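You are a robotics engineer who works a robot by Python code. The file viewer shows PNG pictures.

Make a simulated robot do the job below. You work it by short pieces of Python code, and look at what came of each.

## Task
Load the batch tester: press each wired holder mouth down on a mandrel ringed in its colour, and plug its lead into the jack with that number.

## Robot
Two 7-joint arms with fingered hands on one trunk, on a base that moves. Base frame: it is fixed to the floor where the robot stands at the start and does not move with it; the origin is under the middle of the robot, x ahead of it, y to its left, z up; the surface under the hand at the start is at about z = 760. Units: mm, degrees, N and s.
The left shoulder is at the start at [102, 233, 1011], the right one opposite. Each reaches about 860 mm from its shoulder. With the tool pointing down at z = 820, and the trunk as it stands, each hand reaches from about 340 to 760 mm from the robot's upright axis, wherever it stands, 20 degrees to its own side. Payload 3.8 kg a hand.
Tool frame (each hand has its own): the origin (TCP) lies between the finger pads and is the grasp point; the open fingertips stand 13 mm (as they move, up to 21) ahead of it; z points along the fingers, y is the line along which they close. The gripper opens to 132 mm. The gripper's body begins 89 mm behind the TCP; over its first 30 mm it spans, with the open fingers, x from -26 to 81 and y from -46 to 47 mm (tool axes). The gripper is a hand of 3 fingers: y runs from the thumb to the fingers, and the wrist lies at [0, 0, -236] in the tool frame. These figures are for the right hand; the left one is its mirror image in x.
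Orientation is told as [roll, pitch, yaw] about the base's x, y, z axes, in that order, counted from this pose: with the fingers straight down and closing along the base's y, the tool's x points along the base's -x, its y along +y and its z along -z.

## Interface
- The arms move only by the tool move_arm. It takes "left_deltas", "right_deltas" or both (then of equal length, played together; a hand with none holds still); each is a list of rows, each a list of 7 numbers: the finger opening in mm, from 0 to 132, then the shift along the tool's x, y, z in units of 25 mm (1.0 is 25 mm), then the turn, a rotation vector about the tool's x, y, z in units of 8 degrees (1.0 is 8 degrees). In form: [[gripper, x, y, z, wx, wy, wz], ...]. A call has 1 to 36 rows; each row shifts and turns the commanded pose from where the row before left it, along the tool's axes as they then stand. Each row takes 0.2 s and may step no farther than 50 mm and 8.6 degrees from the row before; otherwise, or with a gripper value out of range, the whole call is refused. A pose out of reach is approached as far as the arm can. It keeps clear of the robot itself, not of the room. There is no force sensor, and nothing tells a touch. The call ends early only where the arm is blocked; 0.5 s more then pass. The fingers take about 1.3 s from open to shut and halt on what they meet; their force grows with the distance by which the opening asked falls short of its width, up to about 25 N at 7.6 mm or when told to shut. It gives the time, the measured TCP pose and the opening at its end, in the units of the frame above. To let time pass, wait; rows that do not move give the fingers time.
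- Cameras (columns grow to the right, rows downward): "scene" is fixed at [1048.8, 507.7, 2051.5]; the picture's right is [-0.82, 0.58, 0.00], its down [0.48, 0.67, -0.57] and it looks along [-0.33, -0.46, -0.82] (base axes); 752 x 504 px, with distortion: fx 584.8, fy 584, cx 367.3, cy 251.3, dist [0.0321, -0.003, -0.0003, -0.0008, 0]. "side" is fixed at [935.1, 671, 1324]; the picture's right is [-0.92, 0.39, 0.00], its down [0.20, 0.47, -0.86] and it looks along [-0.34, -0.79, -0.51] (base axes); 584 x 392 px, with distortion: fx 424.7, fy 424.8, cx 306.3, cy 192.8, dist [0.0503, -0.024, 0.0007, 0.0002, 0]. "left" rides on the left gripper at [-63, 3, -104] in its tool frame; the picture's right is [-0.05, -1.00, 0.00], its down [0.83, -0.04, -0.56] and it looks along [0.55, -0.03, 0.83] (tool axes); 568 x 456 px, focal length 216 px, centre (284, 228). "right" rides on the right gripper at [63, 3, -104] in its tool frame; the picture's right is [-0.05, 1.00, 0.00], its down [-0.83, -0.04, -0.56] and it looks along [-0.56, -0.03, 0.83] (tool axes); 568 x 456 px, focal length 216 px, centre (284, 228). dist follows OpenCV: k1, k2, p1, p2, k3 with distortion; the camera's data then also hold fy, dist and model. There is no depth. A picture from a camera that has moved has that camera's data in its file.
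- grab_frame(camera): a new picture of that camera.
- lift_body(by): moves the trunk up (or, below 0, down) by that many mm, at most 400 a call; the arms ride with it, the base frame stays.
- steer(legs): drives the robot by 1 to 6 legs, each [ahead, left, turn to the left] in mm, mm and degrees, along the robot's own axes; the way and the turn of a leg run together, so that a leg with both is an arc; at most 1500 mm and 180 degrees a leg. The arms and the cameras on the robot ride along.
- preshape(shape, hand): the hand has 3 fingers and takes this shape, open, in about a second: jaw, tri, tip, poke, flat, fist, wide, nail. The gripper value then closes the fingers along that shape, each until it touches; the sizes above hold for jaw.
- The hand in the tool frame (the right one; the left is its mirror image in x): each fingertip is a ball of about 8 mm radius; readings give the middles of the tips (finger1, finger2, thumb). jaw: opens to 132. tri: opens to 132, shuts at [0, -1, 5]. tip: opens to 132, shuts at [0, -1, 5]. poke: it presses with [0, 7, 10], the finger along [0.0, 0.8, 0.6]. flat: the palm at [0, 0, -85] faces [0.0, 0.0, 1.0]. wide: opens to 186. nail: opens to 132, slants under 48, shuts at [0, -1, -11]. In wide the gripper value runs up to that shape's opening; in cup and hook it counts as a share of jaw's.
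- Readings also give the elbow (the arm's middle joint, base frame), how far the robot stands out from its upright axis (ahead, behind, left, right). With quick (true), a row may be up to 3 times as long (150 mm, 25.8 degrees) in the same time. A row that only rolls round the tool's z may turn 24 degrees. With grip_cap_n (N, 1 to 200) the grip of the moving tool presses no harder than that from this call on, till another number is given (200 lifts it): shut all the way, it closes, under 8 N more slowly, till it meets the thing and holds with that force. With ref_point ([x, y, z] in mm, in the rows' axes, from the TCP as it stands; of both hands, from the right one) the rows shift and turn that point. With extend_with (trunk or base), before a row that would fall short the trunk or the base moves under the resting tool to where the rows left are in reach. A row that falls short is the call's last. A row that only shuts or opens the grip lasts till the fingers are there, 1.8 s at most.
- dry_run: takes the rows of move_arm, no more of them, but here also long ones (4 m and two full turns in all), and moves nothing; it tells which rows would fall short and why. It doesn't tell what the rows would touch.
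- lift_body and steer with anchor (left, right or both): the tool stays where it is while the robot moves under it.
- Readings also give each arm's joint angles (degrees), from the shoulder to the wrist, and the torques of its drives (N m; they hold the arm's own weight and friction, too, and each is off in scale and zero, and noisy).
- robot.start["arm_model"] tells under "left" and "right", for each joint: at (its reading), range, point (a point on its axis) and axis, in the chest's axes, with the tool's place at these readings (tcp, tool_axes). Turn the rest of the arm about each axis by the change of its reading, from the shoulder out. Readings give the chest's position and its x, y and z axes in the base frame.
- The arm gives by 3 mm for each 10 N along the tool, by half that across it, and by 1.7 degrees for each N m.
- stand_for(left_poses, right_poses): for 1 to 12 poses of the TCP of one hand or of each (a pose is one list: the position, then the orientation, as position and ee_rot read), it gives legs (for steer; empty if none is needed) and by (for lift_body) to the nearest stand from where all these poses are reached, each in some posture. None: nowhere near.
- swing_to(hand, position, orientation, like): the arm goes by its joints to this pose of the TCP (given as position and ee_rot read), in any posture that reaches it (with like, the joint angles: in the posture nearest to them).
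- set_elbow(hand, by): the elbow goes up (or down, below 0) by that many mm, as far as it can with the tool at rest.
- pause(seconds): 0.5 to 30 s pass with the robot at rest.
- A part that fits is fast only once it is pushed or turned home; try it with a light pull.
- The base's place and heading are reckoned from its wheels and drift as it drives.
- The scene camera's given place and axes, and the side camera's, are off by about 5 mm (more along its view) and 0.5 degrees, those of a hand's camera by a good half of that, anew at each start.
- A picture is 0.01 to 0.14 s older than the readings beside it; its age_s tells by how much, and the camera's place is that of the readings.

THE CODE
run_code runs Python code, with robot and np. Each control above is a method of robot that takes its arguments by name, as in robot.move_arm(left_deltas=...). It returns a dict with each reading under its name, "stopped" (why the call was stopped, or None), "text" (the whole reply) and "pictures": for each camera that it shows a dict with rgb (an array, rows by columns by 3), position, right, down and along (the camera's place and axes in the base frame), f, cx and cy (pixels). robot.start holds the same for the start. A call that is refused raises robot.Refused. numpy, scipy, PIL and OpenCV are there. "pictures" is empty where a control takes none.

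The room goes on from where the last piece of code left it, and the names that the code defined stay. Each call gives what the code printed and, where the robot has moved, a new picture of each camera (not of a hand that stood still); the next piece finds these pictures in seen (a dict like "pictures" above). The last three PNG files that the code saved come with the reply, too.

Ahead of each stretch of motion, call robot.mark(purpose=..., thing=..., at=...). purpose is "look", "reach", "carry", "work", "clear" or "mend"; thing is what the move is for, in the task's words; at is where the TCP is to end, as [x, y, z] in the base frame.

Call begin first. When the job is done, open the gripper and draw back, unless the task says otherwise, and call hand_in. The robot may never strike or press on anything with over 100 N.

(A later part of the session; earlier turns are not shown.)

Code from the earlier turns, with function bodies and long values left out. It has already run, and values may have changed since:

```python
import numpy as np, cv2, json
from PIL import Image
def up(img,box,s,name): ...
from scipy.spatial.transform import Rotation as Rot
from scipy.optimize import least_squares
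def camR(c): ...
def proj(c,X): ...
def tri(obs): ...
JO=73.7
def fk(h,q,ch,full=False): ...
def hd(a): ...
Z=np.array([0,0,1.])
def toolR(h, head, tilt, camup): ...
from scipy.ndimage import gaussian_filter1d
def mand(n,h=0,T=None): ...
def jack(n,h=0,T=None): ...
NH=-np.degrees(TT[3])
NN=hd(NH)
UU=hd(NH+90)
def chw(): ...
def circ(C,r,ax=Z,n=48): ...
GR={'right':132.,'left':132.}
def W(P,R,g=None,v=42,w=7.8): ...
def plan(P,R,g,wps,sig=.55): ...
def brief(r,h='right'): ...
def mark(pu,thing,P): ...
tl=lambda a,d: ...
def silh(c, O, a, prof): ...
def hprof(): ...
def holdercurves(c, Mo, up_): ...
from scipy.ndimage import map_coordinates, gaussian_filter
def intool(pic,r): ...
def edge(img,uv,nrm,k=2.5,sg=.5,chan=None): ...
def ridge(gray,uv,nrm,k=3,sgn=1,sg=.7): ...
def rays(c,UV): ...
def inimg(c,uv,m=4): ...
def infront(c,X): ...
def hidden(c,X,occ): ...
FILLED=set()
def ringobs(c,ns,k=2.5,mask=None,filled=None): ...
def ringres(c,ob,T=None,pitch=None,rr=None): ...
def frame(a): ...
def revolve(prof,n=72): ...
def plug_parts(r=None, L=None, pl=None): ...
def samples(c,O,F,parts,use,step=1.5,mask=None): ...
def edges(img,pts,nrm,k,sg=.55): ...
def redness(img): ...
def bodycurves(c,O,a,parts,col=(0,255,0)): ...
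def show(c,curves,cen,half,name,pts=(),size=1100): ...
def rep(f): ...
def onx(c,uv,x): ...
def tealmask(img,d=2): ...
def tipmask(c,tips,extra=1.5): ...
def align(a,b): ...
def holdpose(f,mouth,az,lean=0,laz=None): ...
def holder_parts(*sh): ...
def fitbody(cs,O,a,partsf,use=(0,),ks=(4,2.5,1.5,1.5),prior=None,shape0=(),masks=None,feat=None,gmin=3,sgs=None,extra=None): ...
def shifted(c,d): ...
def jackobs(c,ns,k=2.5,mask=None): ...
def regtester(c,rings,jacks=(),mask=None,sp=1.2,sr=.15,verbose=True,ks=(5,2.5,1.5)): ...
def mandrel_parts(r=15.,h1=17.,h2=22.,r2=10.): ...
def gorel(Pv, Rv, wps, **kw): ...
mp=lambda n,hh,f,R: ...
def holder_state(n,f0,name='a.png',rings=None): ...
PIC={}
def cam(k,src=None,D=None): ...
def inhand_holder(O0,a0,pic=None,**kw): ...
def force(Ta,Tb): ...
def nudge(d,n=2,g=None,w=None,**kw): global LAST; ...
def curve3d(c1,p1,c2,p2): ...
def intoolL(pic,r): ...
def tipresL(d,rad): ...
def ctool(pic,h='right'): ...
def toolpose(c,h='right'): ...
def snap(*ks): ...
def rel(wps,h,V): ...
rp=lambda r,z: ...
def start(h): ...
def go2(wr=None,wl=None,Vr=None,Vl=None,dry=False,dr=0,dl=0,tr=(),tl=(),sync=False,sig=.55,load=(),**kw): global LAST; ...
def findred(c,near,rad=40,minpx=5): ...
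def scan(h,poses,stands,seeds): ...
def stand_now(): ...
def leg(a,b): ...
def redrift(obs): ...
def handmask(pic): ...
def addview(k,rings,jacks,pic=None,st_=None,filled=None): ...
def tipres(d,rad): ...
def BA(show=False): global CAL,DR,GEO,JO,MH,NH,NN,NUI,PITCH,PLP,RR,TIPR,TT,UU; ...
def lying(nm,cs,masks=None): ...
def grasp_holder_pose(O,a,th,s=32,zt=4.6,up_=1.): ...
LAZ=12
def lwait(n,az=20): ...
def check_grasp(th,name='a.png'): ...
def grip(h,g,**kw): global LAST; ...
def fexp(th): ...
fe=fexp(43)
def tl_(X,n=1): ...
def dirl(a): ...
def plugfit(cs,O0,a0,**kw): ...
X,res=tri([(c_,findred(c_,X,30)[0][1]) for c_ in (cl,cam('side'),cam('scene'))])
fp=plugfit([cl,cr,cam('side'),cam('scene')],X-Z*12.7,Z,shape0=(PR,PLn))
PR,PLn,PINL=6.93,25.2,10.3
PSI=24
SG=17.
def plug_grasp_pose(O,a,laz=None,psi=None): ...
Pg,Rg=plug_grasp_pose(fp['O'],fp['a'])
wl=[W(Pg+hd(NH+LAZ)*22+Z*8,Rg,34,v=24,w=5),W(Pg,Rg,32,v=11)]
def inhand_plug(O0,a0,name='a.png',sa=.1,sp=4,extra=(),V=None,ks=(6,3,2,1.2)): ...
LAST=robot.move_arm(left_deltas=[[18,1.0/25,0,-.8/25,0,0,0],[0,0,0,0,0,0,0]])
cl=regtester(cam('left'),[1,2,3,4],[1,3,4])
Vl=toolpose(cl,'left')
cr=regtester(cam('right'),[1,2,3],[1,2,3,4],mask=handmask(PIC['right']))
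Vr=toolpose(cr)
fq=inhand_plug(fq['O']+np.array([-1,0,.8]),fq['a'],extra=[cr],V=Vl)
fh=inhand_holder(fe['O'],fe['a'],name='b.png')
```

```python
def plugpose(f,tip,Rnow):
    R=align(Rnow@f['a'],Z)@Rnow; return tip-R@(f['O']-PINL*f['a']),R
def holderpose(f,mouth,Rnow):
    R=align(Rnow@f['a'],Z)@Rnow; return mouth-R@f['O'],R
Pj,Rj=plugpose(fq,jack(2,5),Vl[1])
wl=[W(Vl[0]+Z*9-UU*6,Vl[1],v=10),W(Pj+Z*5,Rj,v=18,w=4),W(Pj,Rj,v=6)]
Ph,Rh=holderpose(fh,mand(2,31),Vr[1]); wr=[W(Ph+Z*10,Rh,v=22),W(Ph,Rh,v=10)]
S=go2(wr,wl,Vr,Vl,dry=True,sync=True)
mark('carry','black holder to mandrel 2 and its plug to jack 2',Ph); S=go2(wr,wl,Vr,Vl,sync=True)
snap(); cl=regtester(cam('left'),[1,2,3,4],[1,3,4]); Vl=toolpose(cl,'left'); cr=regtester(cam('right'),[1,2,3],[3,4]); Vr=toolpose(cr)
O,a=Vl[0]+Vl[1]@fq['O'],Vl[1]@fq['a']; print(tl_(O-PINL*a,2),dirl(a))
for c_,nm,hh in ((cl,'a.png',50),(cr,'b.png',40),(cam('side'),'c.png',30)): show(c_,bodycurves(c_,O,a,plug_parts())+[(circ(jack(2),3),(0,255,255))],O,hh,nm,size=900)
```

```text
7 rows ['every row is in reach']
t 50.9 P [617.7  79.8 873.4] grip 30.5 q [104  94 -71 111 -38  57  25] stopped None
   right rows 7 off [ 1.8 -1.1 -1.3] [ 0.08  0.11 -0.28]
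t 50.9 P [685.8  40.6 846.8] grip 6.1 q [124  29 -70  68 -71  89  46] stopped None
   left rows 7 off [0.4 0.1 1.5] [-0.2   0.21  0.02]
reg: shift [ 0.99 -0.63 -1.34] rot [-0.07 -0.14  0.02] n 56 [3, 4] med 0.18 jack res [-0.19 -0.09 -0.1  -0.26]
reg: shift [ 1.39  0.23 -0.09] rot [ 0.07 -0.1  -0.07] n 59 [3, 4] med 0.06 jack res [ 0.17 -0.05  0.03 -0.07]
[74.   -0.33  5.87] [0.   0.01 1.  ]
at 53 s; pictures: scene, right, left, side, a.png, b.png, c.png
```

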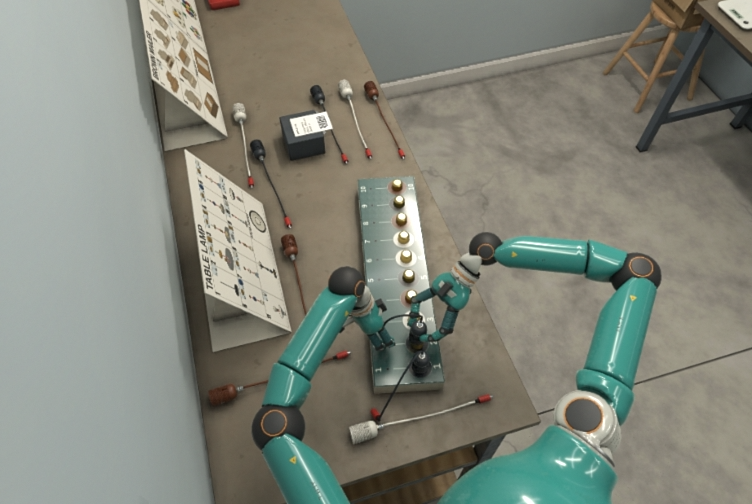

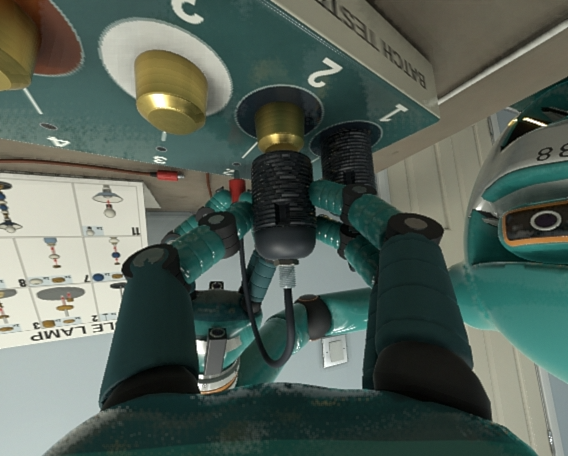

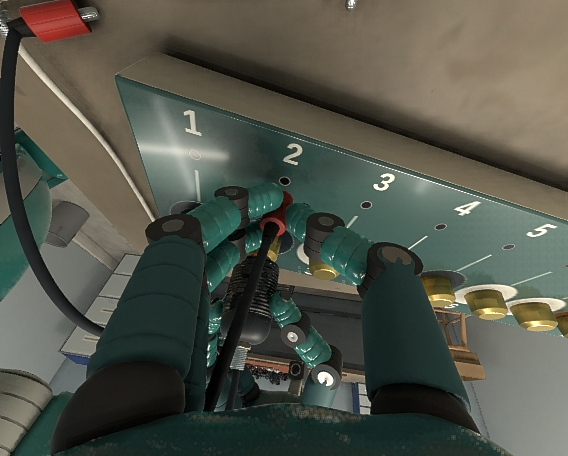

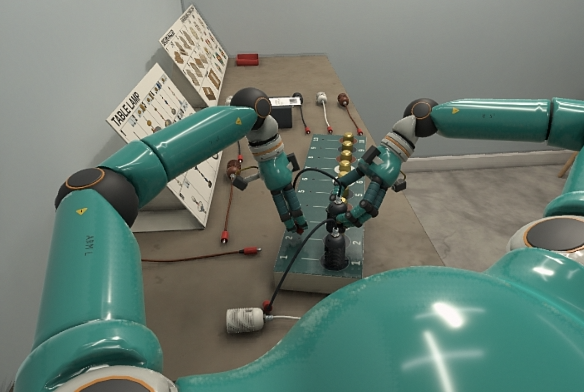

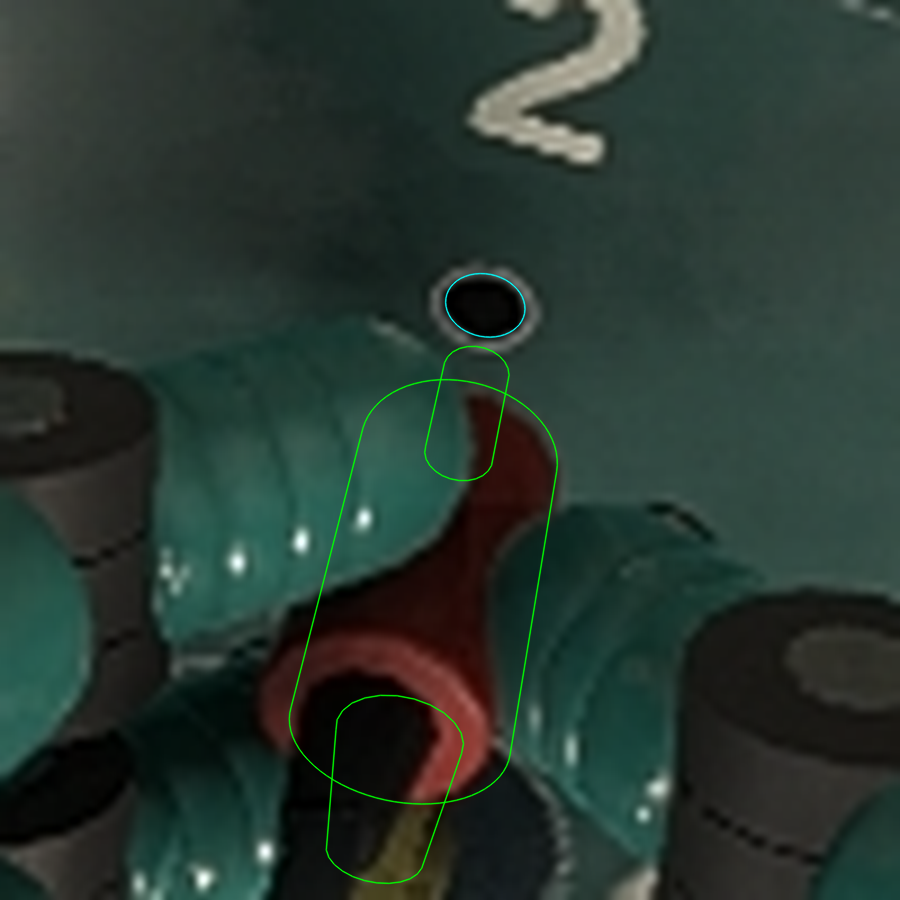

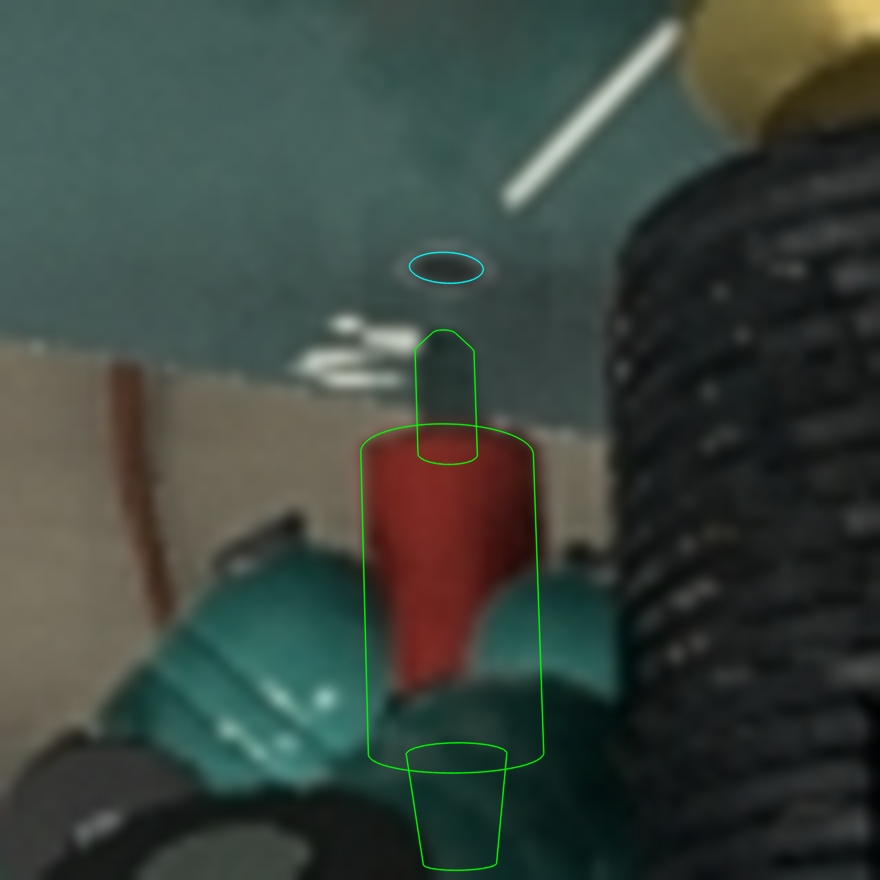

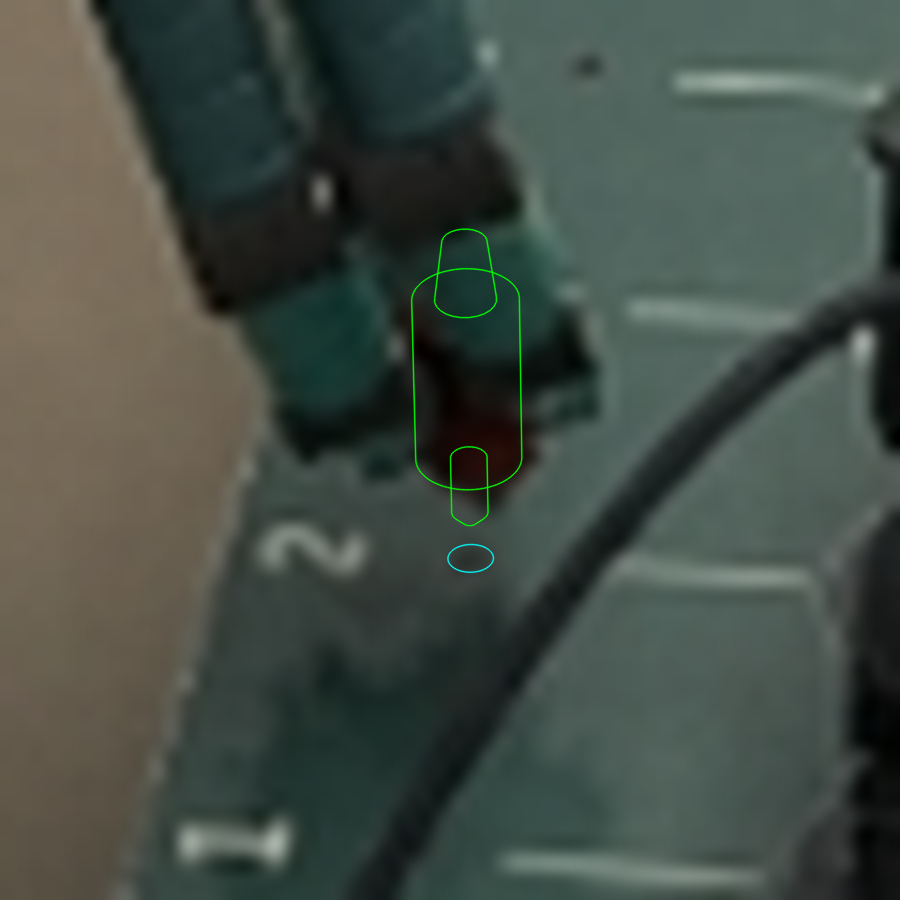

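```python
S6=dict(PIC); R6=LAST
ctl=ctool(PIC['left'],'left')
for nm,uv,x in [('f k1',(230,190),-22),('f k2',(170,224),-24),('th k1',(328,220),-10),('th k2',(398,255),-12)]: print(nm,onx(ctl,uv,x))
print(LAST['left_fingertips'])
def chroma(img):
    f=img.astype(float)+4; return (255*f[...,0]/f.sum(2))[...,None]
im=np.hstack([cv2.resize(np.clip((chroma(PIC['left']['rgb'])[165:255,235:325,0]-40)*1.8,0,255).astype(np.uint8),None,fx=8,fy=8,interpolation=cv2.INTER_CUBIC),cv2.resize(np.clip(PIC['left']['rgb'][165:255,235:325,0].astype(int)*2,0,255).astype(np.uint8),None,fx=8,fy=8,interpolation=cv2.INTER_CUBIC)])
Image.fromarray(im).save('a.png')
g=(255*(PIC['left']['rgb']/255.)**.55).astype(np.uint8); up(g,(235,165,325,255),10,'b.png')
```

```text
f k1 [-22.    25.2  -11.69]
f k2 [-24.    37.56 -44.24]
th k1 [-10.   -21.05 -14.45]
th k2 [-12.   -42.6  -40.93]
[[-12.0, 8.9, 4.3], [11.5, 11.4, 5.2], [-0.1, -8.3, 2.3]]
at 53 s; pictures: a.png, b.png
```

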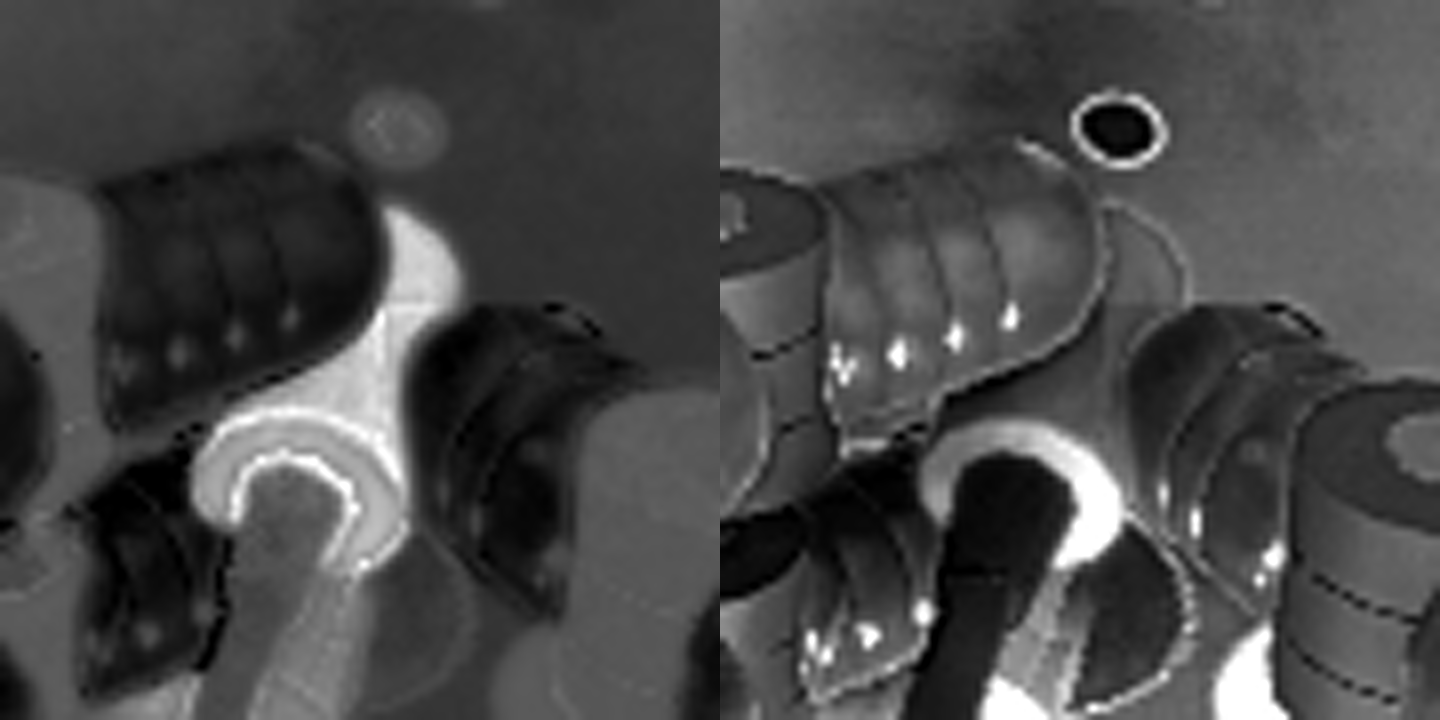

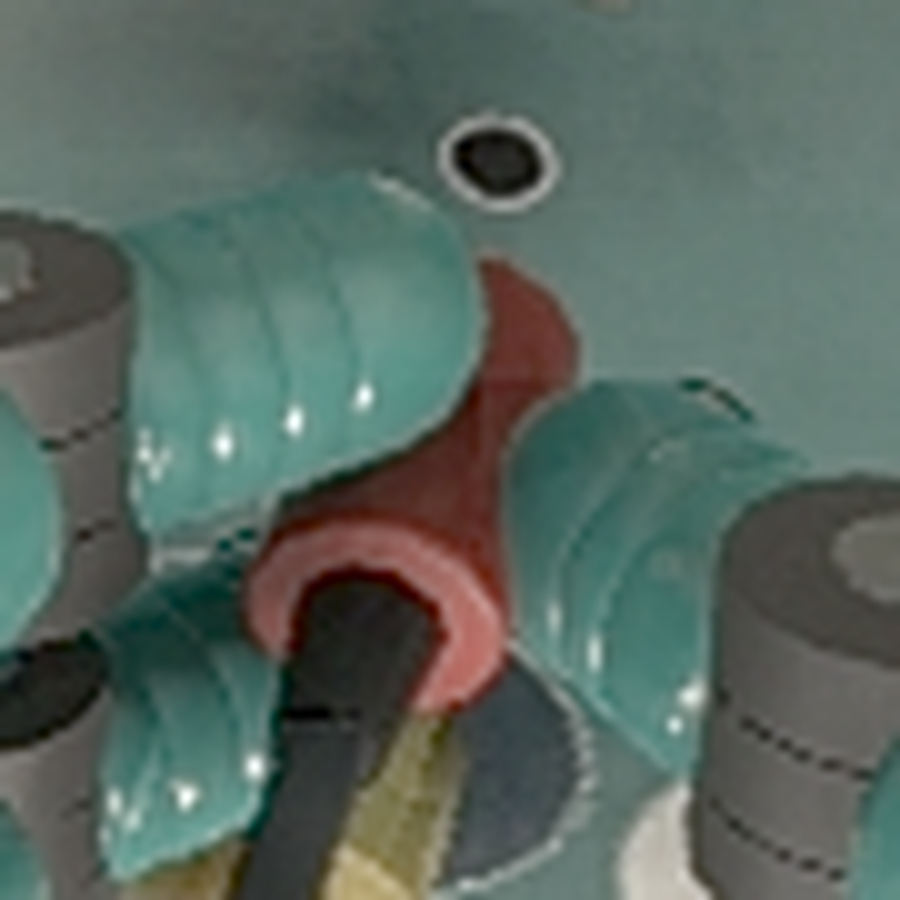

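```python
def fingercaps(h,V,r=None):
    r=r or LAST; P,R=V; out=[]
    for i,t in enumerate(r[h+'_fingertips']):
        t=np.array(t,float); sg=1 if i<2 else -1; y=abs(t[1])
        k1=np.array([t[0],sg*np.interp(y,[9,33],[25,43.3]) if i<2 else -np.interp(y,[9,37],[21,41.6]),np.interp(y,[9,33],[-12.5,-18.3])])
        k2=np.array([t[0],sg*np.interp(y,[9,33],[37.6,49]) if i<2 else -np.interp(y,[9,37],[42.6,54.8]),np.interp(y,[9,33],[-43,-50])])
        k3=np.array([t[0],sg*30,-95])
        out+=[(P+R@t,P+R@k1,8.6),(P+R@k1,P+R@k1,12.5),(P+R@k1,P+R@k2,9.8),(P+R@k2,P+R@k3,12)]
    return out
def occluded(c,X,caps,m=.7):
    ts=np.linspace(0,1,13); d=c['position']-X; L=np.linalg.norm(d,axis=1); d=d/L[:,None]; bad=np.zeros(len(X),bool)
    for A,B,r in caps:
        Cc=A+ts[:,None]*(B-A); v=Cc[None]-X[:,None]; s=np.clip((v*d[:,None]).sum(2),0,L[:,None]); bad|=(np.linalg.norm(v-s[...,None]*d[:,None],axis=2)<r+m).any(1)
    return bad
def sedges(img,pts,nrm,k,sg=.55):
    # strongest fall of img along nrm
    ts=np.arange(-k-1,k+1.01,.25); tg=np.c_[-nrm[:,1],nrm[:,0]]; X=pts[:,None]+ts[None,:,None]*nrm[:,None]
    v=sum(map_coordinates(img,[X[...,1]+o*tg[:,1:2],X[...,0]+o*tg[:,0:1]],order=1,mode='nearest') for o in(-.7,0,.7))/3
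    g=-gaussian_filter1d(v,sg*4,axis=1,order=1,mode='nearest')*4; g2=g*np.exp(-.5*(ts/(1.3*k))**2); g2[:,:4]=-99; g2[:,-4:]=-99
    i=g2.argmax(1); a=np.arange(len(i)); d=.5*(g[a,i-1]-g[a,i+1])/(g[a,i-1]-2*g[a,i]+g[a,i+1]-1e-9)
    return pts+(ts[i]+np.clip(d,-1,1)*.25)[:,None]*nrm,g[a,i]
RIM=[6.75,4.15]
def fitplug(cs,O,a,caps=(),ks=(5,4,3,2,1.5,1.2),prior=None,rimfit=False,ws=None):
    O=np.array(O,float); a=np.array(a,float)/np.linalg.norm(a); ws=ws or [1]*len(cs)
    reds=[redness2(c['rgb']) for c in cs]; Rch=[c['rgb'][...,0].astype(float) for c in cs]; rim=np.array(RIM)
    for k in ks:
        F=frame(a); parts=plug_parts(); D=[]
        for c,red,rch,w in zip(cs,reds,Rch,ws):
            px=c['f']/np.linalg.norm(O-c['position']); kk=max(1.,k*min(1,px/1.5))
            S=samples(c,O,F,parts,(0,),step=1.); items=[]
            vc=F.T@(c['position']-O); 
            if S:
                B=np.array([parts[0][i0]*(1-t)+parts[0][i1]*t for j,i0,i1,t,_,_ in S]); items.append((B,np.array([s[5] for s in S]),red,-1))
            if px>.9 and vc[2]-PLn>.25*np.linalg.norm(vc):
                ph=np.arctan2(vc[1],vc[0])
                for j,(r_,sp,sgn,im) in enumerate(((rim[0],65,1,rch),(rim[1],75,-1,red))):
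                    t=ph+np.radians(np.linspace(-sp,sp,int(r_*px*2)+3)); B=np.c_[r_*np.cos(t),r_*np.sin(t),np.full(len(t),PLn)]; Tg=np.c_[-np.sin(t),np.cos(t),0*t]
                    u=proj(c,O+B@F.T); tg=proj(c,O+(B+Tg*.1)@F.T)-u; tg/=np.linalg.norm(tg,axis=1)[:,None]; N=np.c_[-tg[:,1],tg[:,0]]; N*=np.sign(((u-proj(c,O+a*PLn))*N).sum(1))[:,None]*sgn
                    items.append((B,N,im,j))
            for B,N,im,j in items:
                X=O+B@F.T; ok=~occluded(c,X,caps) if len(caps) else np.ones(len(X),bool)
                if not ok.any(): continue
                E,g=sedges(im,proj(c,X[ok]),N[ok],kk); o2=g>4
                if o2.any(): D.append((c,B[ok][o2],E[o2],N[ok][o2],j,w))
        def un(x): return O+x[:3],F@Rot.from_rotvec(np.r_[np.radians(x[3:5]),0]).as_matrix()
        def f(x):
            O2,F2=un(x); r=[]
            for c,B,E,N,j,w in D:
                if rimfit and j>=0: B=B*np.array([1+x[5+j]/rim[j]]*2+[1])
                r.append(((E-proj(c,O2+B@F2.T))*N).sum(1)/.4*w)
            return np.concatenate(r+[np.array(prior(O2,F2[:,2]),float) if prior else [],x*.03])
        n=sum(len(d[1]) for d in D)
        def loss(z):
            o=np.array([np.log1p(z),1/(1+z),-1/(1+z)**2]); o[:,n:]=np.array([z[n:],np.ones(len(z)-n),np.zeros(len(z)-n)]); return o
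        s=least_squares(f,np.zeros(7 if rimfit else 5),loss=loss,f_scale=max(1.2,k*.9),max_nfev=25); O,F2=un(s.x); a=F2[:,2]
        if rimfit: rim=rim+s.x[5:]
    cov=np.linalg.pinv(s.jac.T@s.jac)
    return dict(O=O,a=a,sh=rim,n=n,med=np.median(np.abs(s.fun[:n]))*.4,inl=(np.abs(s.fun[:n])<1.5).mean(),sd=np.sqrt(np.diag(cov)),E=[np.concatenate([d[2] for d in D if d[0] is c]+[np.zeros((0,2))]) for c in cs])
def redness2(img):
    f=img.astype(float); return np.clip(f[...,0]-(f[...,1]+f[...,2])/2,-12,None)
def plugcurves(c,O,a): return bodycurves(c,O,a,plug_parts())+[(circ(O+a*PLn,RIM[0],a),(255,255,0))]
def bright(c,g=.6):
    o=dict(c); o['rgb']=(255*(c['rgb']/255.)**g).astype(np.uint8); return o
Mo,Ma=Vr[0]+Vr[1]@fh['O'],Vr[1]@fh['a']
caps=fingercaps('left',Vl)+fingercaps('right',Vr)+[(Mo+Ma*12,Mo+Ma*45,19.5)]
a0=a+UU*.06+NN*.12
for cs in ([cl],[cl,cr]):
    f=fitplug(cs,O-NN*1.5,a0,caps,rimfit=len(cs)>1); rep(f); print('tip',tl_(f['O']-PINL*f['a'],2),'axis',np.degrees(dirl(f['a'])[:2]),'tool',Vl[1].T@(f['O']+SG*f['a']-Vl[0]),Vl[1].T@f['a'])
for i,(c_,nm,hh) in enumerate(((cl,'a.png',45),(cr,'b.png',35),(cam('side'),'c.png',25))): show(bright(c_),plugcurves(c_,f['O'],f['a'])+[(circ(jack(2),3),(0,255,255))],f['O']+Z*5,hh,nm,pts=f['E'][i] if i<2 else (),size=900)
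```

```text
O [685.19  44.33 829.53] a [0.15 0.01 0.99] sh [6.75 4.15] n 79 med 0.13 inl 0.95 sd [0.48 0.16 0.37 0.32 0.49]
tip [74.41 -0.9   9.52] axis [7.26 4.74] tool [-1.4   4.53  0.65] [ 0.17  0.17 -0.97]
O [682.2   45.31 826.42] a [0.13 0.03 0.99] sh [7.15 3.97] n 99 med 0.23 inl 0.96 sd [0.31 0.1  0.14 0.33 0.72 0.19 0.18]
tip [71.65 -1.71  6.39] axis [5.52 5.49] tool [1.04 4.46 4.72] [ 0.2   0.19 -0.96]
at 53 s; pictures: a.png, b.png, c.png
```

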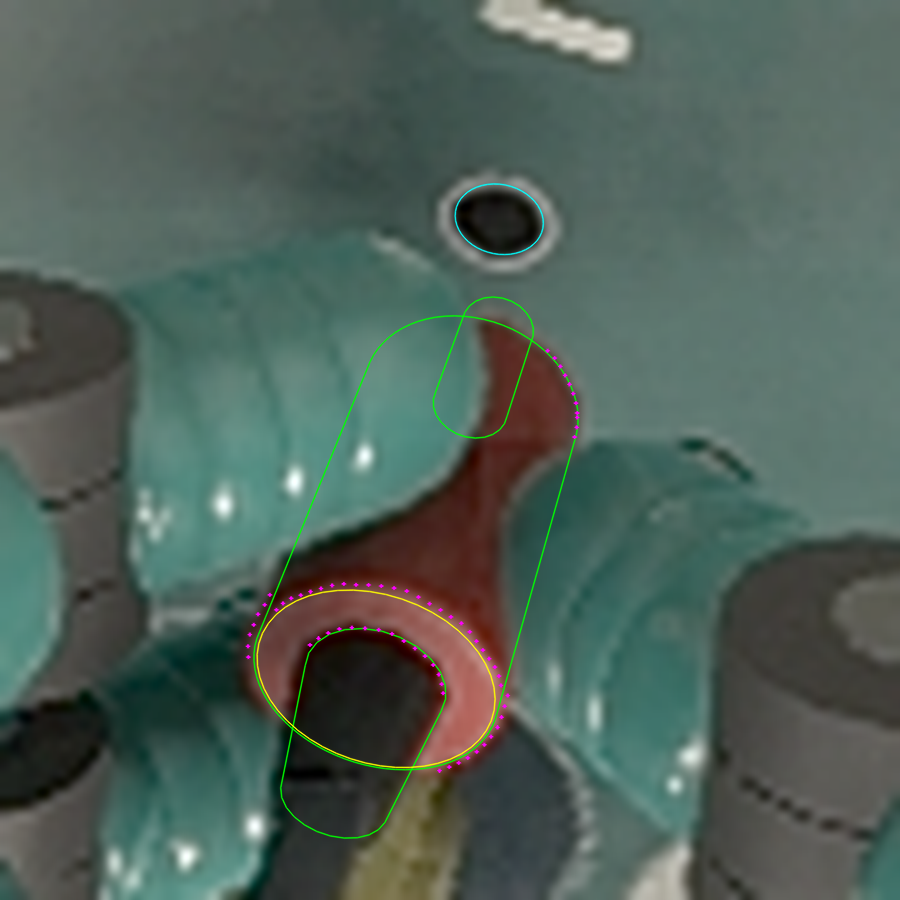

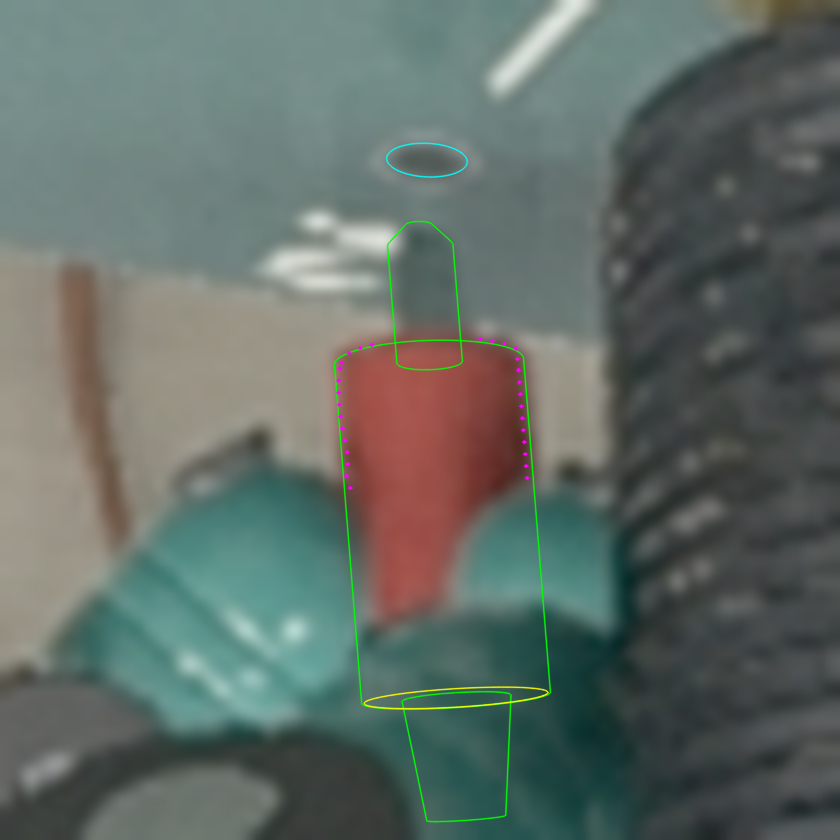

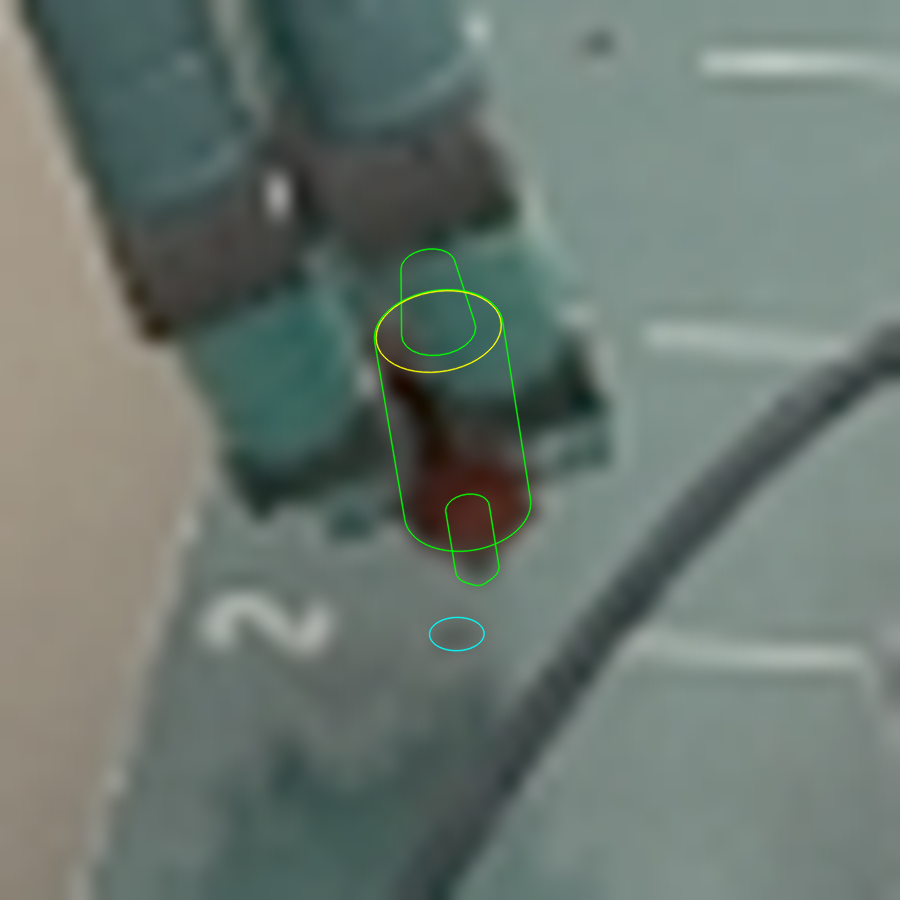

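```python
RIM=[7.1,4.0]; PINL=10.; PINR=2.2
def totool(f,V): return dict(O=V[1].T@(f['O']-V[0]),a=V[1].T@f['a'])
fq=totool(f,Vl)
fh=inhand_holder(fh['O'],fh['a'],name='a.png'); print('mouth',tl_(Vr[0]+Vr[1]@fh['O'],2),np.degrees(dirl(Vr[1]@fh['a'])[:2]))
def press_wps(n,fh,Vr,over=7.):
    P1,Rn=holderpose(fh,mand(n,24),Vr[1]); return [W(P1,Rn,v=7,w=2),W(P1-Z*22,Rn,v=7),W(P1-Z*(24+over),Rn,v=4)]
wr=press_wps(2,fh,Vr); Pj,Rj=plugpose(fq,jack(2,4),Vl[1]); wl=[W(Pj,Rj,v=2,w=2)]
T0=np.array(LAST['right_joint torques'])
mark('work','press black holder on mandrel 2',wr[-1]['P']); S=go2(wr,wl,Vr,Vl,load=('right',)); print('force',force(T0,LAST['right_joint torques']))
def look(n,fh,fq,fit_holder=False):
    snap(); nb=[k for k in (n-1,n,n+1,n+2,n+3) if 1<=k<=10]
    cl=regtester(cam('left'),nb,[k for k in nb if k>n],verbose=False); Vl=toolpose(cl,'left'); cr=regtester(cam('right'),nb,[k for k in nb if k>n],verbose=False); Vr=toolpose(cr)
    print('reg shifts',cl['position']-cam('left')['position'],cr['position']-cam('right')['position'],len(cl['ob']),len(cr['ob']))
    Mo,Ma=Vr[0]+Vr[1]@fh['O'],Vr[1]@fh['a']; print('mouth',tl_(Mo,n),np.degrees(dirl(Ma)[:2]))
    caps=fingercaps('left',Vl)+fingercaps('right',Vr)+[(Mo+Ma*12,Mo+Ma*45,19.5)]
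    O0,a0=Vl[0]+Vl[1]@fq['O'],Vl[1]@fq['a']
    f=fitplug([cl,cr],O0,a0,caps,prior=lambda O,a:list((O+SG*a-O0-SG*a0)/1.5)); rep(f); g=totool(f,Vl)
    print('tip-jack',tl_(f['O']-PINL*f['a'],n)-np.array([JO,0,0]),'axis',np.degrees(dirl(f['a'])[:2]),'tool G',g['O']+SG*g['a'],'a',np.round(g['a'],3),'turned',np.degrees(np.linalg.norm(g['a']-fq['a'])).round(1))
    for i,(c_,nm,hh) in enumerate(((cl,'a.png',45),(cr,'b.png',(60,60)),(cam('side'),'c.png',25))): show(bright(c_),plugcurves(c_,f['O'],f['a'])+[(circ(jack(n),3),(0,255,255))]+bodycurves(c_,Mo,Ma,holder_parts()),f['O']+Z*5,hh,nm,pts=f['E'][i] if i<2 else (),size=(900,1200,600)[i])
    return cl,cr,Vl,Vr,g
cl,cr,Vl,Vr,fq2=look(2,fh,fq)
```

```text
O [22.11  0.56 25.66] a [-0.74  0.01 -0.67] sh [] n 256 med 0.3 inl 0.78 sd [0.22 0.06 0.27 0.37 0.54]
theta 42.2 G [-1.59  0.92  4.16]
mouth [ 1.1   0.4  30.07] [-0.64 -0.6 ]
t 55.2 P [616.3  81.5 842.3] grip 31.1 q [104  94 -75 112 -39  53  22] stopped None
   right rows 8 off [-0.7  1.5  5.9] [-0.52 -0.21 -0.14]
t 55.2 P [684.2  40.  843.7] grip 6.0 q [127  23 -72  58 -71  96  46] stopped None
   left rows 8 off [-0.4  0.1 -0.6] [ 0.02 -0.06 -0.05]
force [  1.67  -1.85 -16.05]
reg shifts [ 1.23  0.2  -1.45] [ 0.99 -0.09  0.09] 64 58
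mouth [-0.07 -0.05 -0.74] [-0.48  0.46]
O [684.9   45.4  825.86] a [ 0.03 -0.01  1.  ] sh [7.1 4. ] n 77 med 0.11 inl 0.97 sd [0.41 0.17 0.42 0.35 0.45]
tip-jack [0.66 0.65 6.03] axis [1.74 0.46] tool G [-0.53  4.73  2.02] a [ 0.17  0.19 -0.97] turned 1.9
at 57 s; pictures: scene, right, left, side, a.png, b.png, c.png
```

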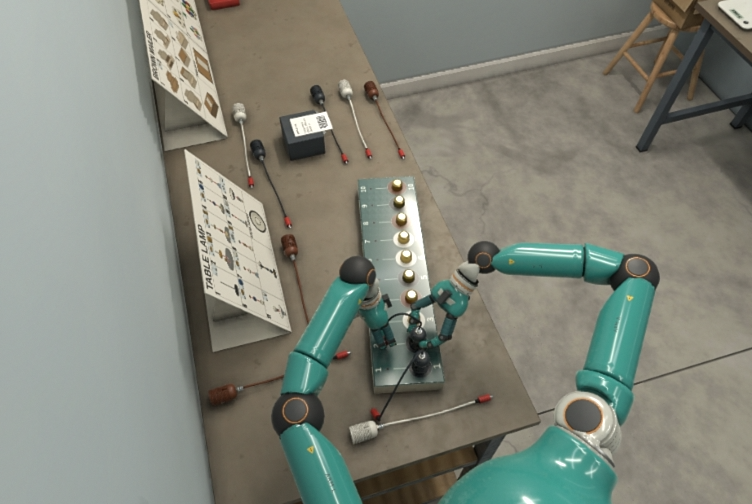

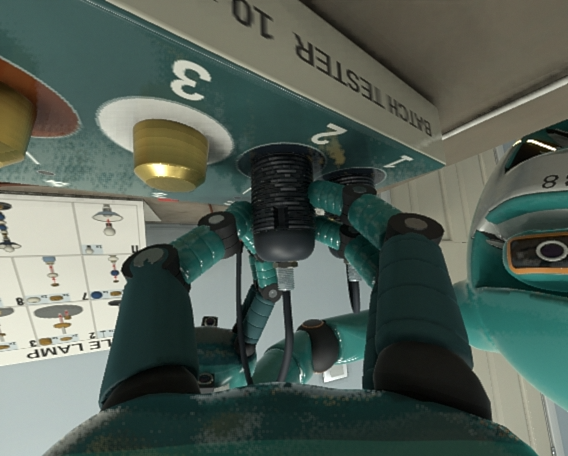

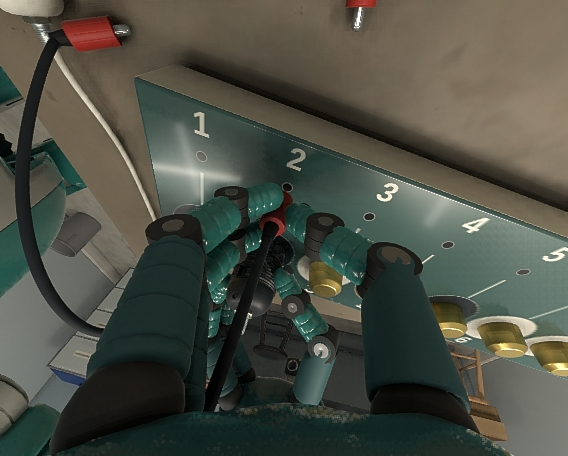

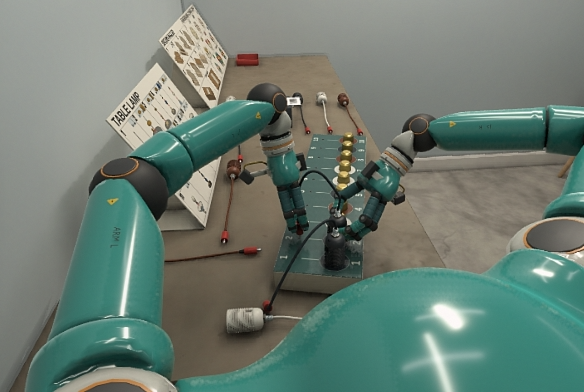

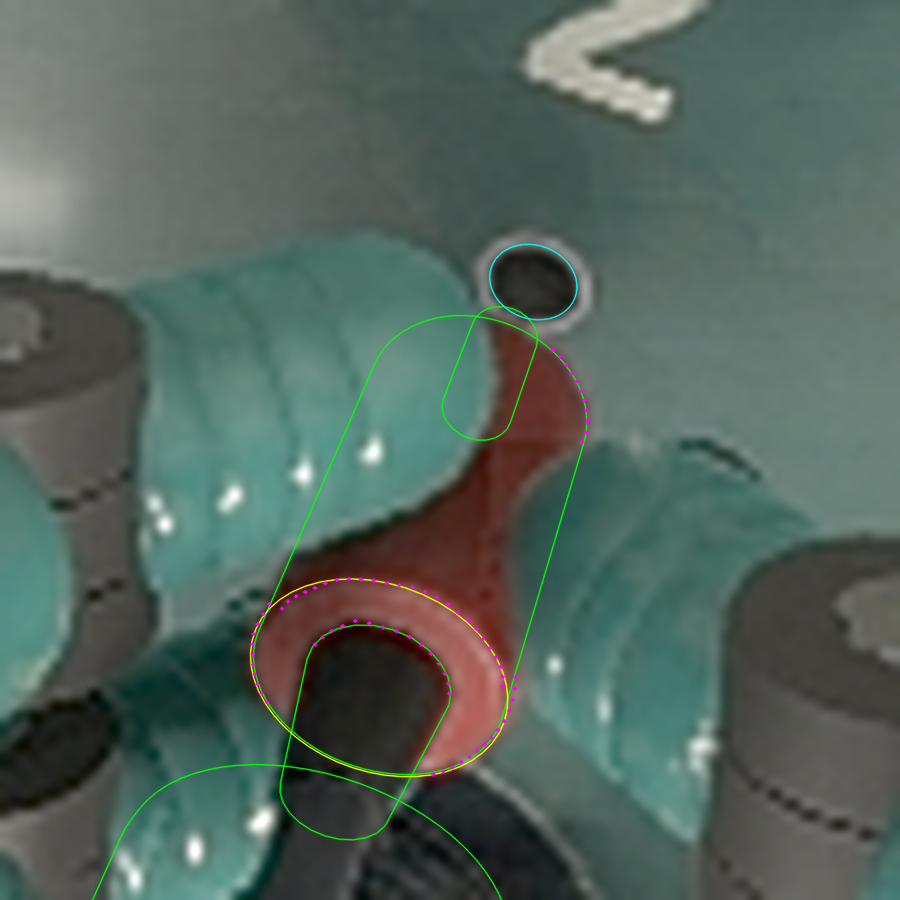

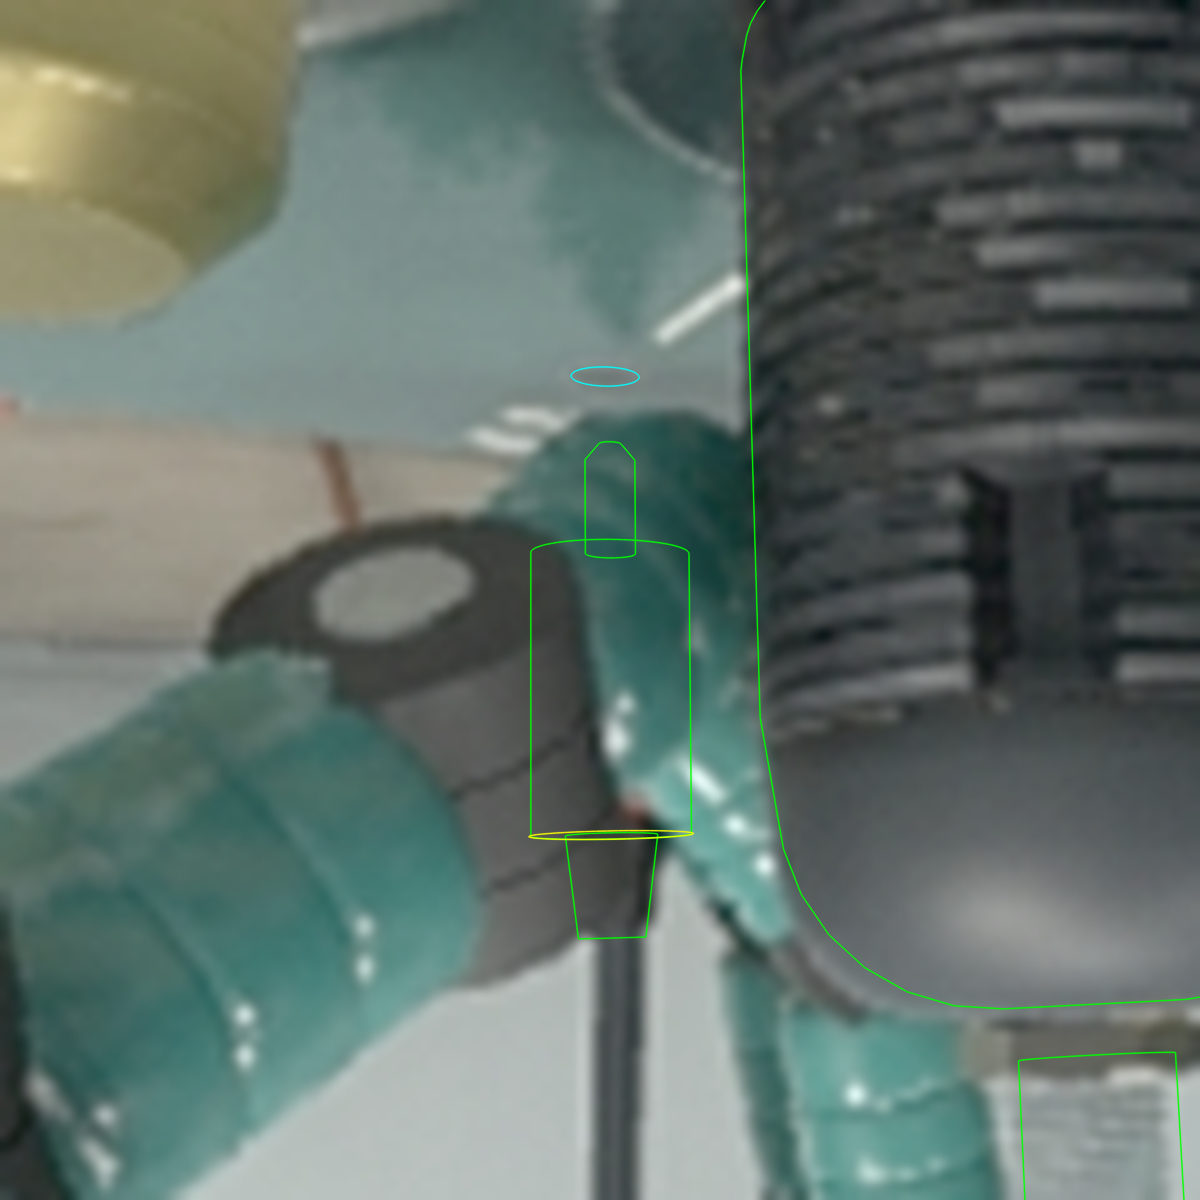

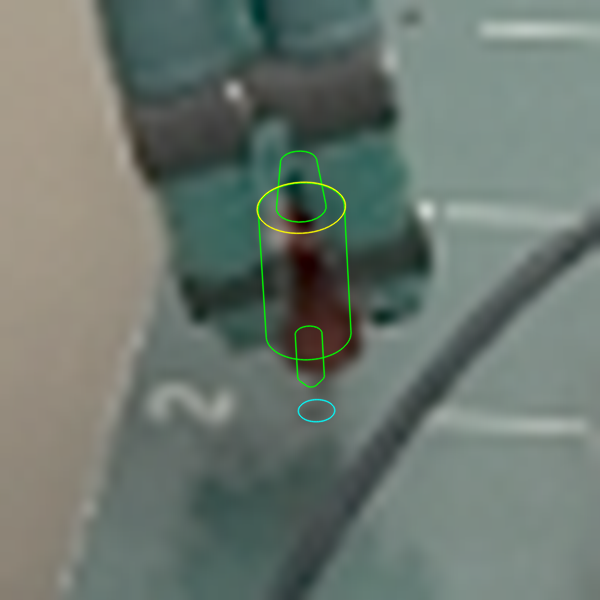

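```python
FILLED.add(2)
def depthprior(c,O0,a0,sd=.15,sl=1.5):
    G0=O0+SG*a0; v=G0-c['position']; v/=np.linalg.norm(v)
    return lambda O,a:[((O+SG*a-G0)@v)/sd]+list((O+SG*a-G0)/sl)
def regleft(n,own=True):
    nb=[k for k in (n-1,n,n+1,n+2,n+3) if 1<=k<=10]; c=cam('left'); V=toolpose(c,'left'); caps=fingercaps('left',V)
    js=[k for k in nb if k not in PLUGGED and (k!=n or own) and not occluded(c,jack(k)[None],caps,1.5)[0]]
    m=capmask(c,caps); return regtester(c,nb,js+([n]*3 if n in js else []),mask=m,sr=.25)
def capmask(c,caps):
    m=np.zeros(c['rgb'].shape[:2],np.uint8)
    for A,B,r in caps:
        for t in np.linspace(0,1,7):
            X=A+t*(B-A); d=(X-c['position'])@camR(c)[2]
            if d>15: cv2.circle(m,tuple(map(int,np.clip(proj(c,X)[0],-3000,3000))),int(c['f']*(r+1)/d*1.1),1,-1)
    m[385:]=1; return m>0
PLUGGED=set()
cl=regleft(2); Vl=toolpose(cl,'left'); O0,a0=Vl[0]+Vl[1]@fq['O'],Vl[1]@fq['a']
f=fitplug([cl],O0,a0,fingercaps('left',Vl),prior=depthprior(cl,O0,a0,.05)); rep(f); fq2=totool(f,Vl)
print('tip-jack',tl_(f['O']-PINL*f['a'],2)-np.array([JO,0,0]),'axis',np.degrees(dirl(f['a'])[:2]),fq2['O']+SG*fq2['a'],fq2['a'])
for i,(c_,nm,hh) in enumerate(((cl,'a.png',45),(cam('side'),'c.png',25))): show(bright(c_),plugcurves(c_,f['O'],f['a'])+[(circ(jack(2),3),(0,255,255))],f['O']+Z*5,hh,nm,pts=f['E'][i] if i<1 else (),size=800)
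```

```text
reg: shift [ 1.54  0.13 -1.74] rot [ 0.18 -0.1  -0.04] n 45 [1, 2, 3, 4, 5, 2, 2, 2] med 0.085 jack res [ 0.17  0.02 -0.01 -0.05 -0.05 -0.15 -0.14 -0.16  0.05 -0.22 -0.01 -0.05 -0.01 -0.05 -0.01 -0.05]
O [682.93  46.17 823.53] a [0.04 0.   1.  ] sh [7.1 4. ] n 68 med 0.2 inl 0.96 sd [0.32 0.11 0.09 0.45 0.7 ]
tip-jack [-1.43  0.19  3.71] axis [1.8  1.13] [1.13 4.59 4.66] [ 0.17  0.21 -0.96]
at 57 s; pictures: a.png, c.png
```

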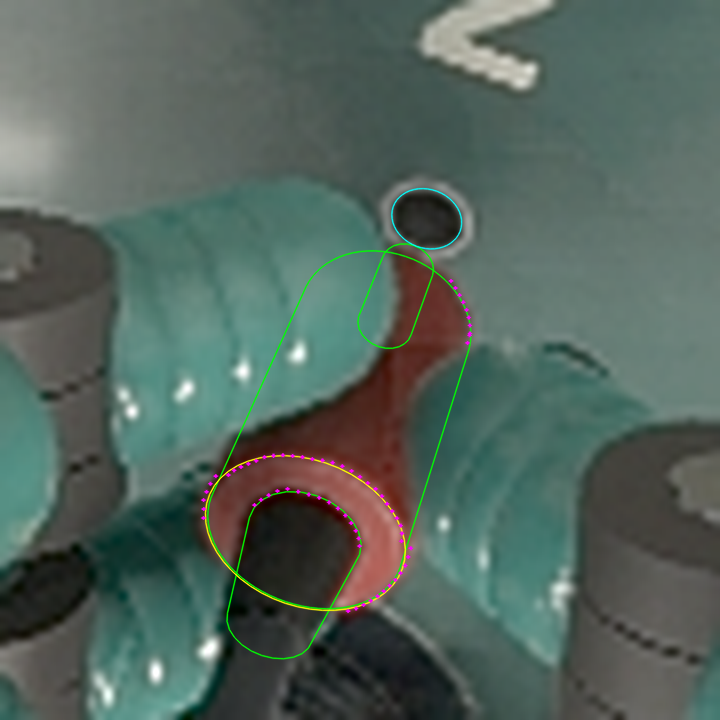

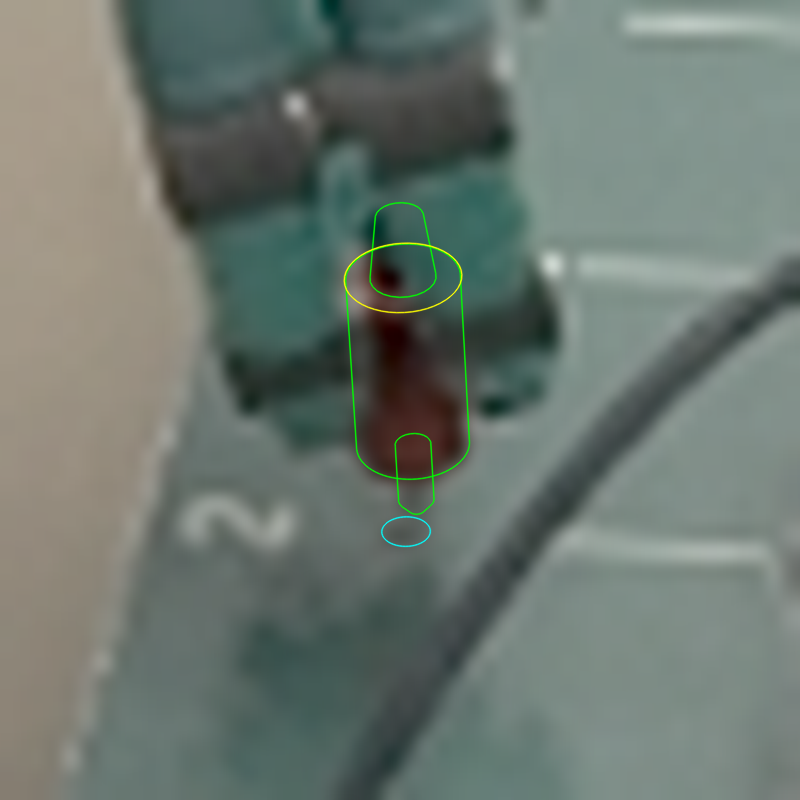

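```python
def forceh(h,Ta,Tb):
    P,R,pts,ax=fk(h,LAST[h+'_joint angles'],chw(),True); Jv=np.cross(ax,P-pts)/1000; w=np.array([.3,.3,.4,.4,2,2,2])
    return np.linalg.lstsq(Jv*w[:,None],(np.array(Tb)-np.array(Ta))*w,rcond=None)[0]
fq=fq2; Pj,Rj=plugpose(fq,jack(2,2.5)-NN*.2,Vl[1]); wl=[W(Pj,Rj,v=2,w=1.5),W(Pj-Z*7,Rj,v=3)]
TL0=np.array(LAST['left_joint torques'])
mark('work','plug lead into jack 2',Pj-Z*12.5); S=go2(None,wl,None,Vl,load=('left',)); print('force',forceh('left',TL0,LAST['left_joint torques']))
def lookleft(n,fq,own=False,sd=.05):
    snap(); cl=regleft(n,own); Vl=toolpose(cl,'left'); O0,a0=Vl[0]+Vl[1]@fq['O'],Vl[1]@fq['a']
    f=fitplug([cl],O0,a0,fingercaps('left',Vl),prior=depthprior(cl,O0,a0,sd)); rep(f); g=totool(f,Vl)
    print('tip-jack',tl_(f['O']-PINL*f['a'],n)-np.array([JO,0,0]),'axis',np.degrees(dirl(f['a'])[:2]),'G',g['O']+SG*g['a'],np.round(g['a'],3))
    for i,(c_,nm,hh) in enumerate(((cl,'a.png',45),(cam('side'),'c.png',25))): show(bright(c_),plugcurves(c_,f['O'],f['a'])+[(circ(jack(n),3),(0,255,255))],f['O']+Z*5,hh,nm,pts=f['E'][i] if i<1 else (),size=700)
    return cl,Vl,g
cl,Vl,fq2=lookleft(2,fq)
```

```text
t 58.8 P [684.5  38.7 837. ] grip 5.5 q [128  21 -74  56 -72  97  45] stopped None
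   left rows 6 off [ 0.4 -0.5  1.5] [ 0.04 -0.08 -0.03]
force [-1.8  -0.23 -5.  ]
reg: shift [ 1.25  0.63 -0.95] rot [ 0.25 -0.11 -0.04] n 43 [1, 3, 4, 5] med 0.11 jack res [ 0.01  0.01  0.01 -0.28 -0.07 -0.23  0.06 -0.15]
O [683.52  44.75 817.19] a [-0.    0.01  1.  ] sh [7.1 4. ] n 66 med 0.18 inl 0.92 sd [0.3  0.11 0.08 0.45 0.61]
tip-jack [ 0.15 -0.58 -2.63] axis [-0.26  0.27] G [1.05 4.77 4.69] [ 0.17  0.21 -0.96]
at 59 s; pictures: scene, left, side, a.png, c.png
```

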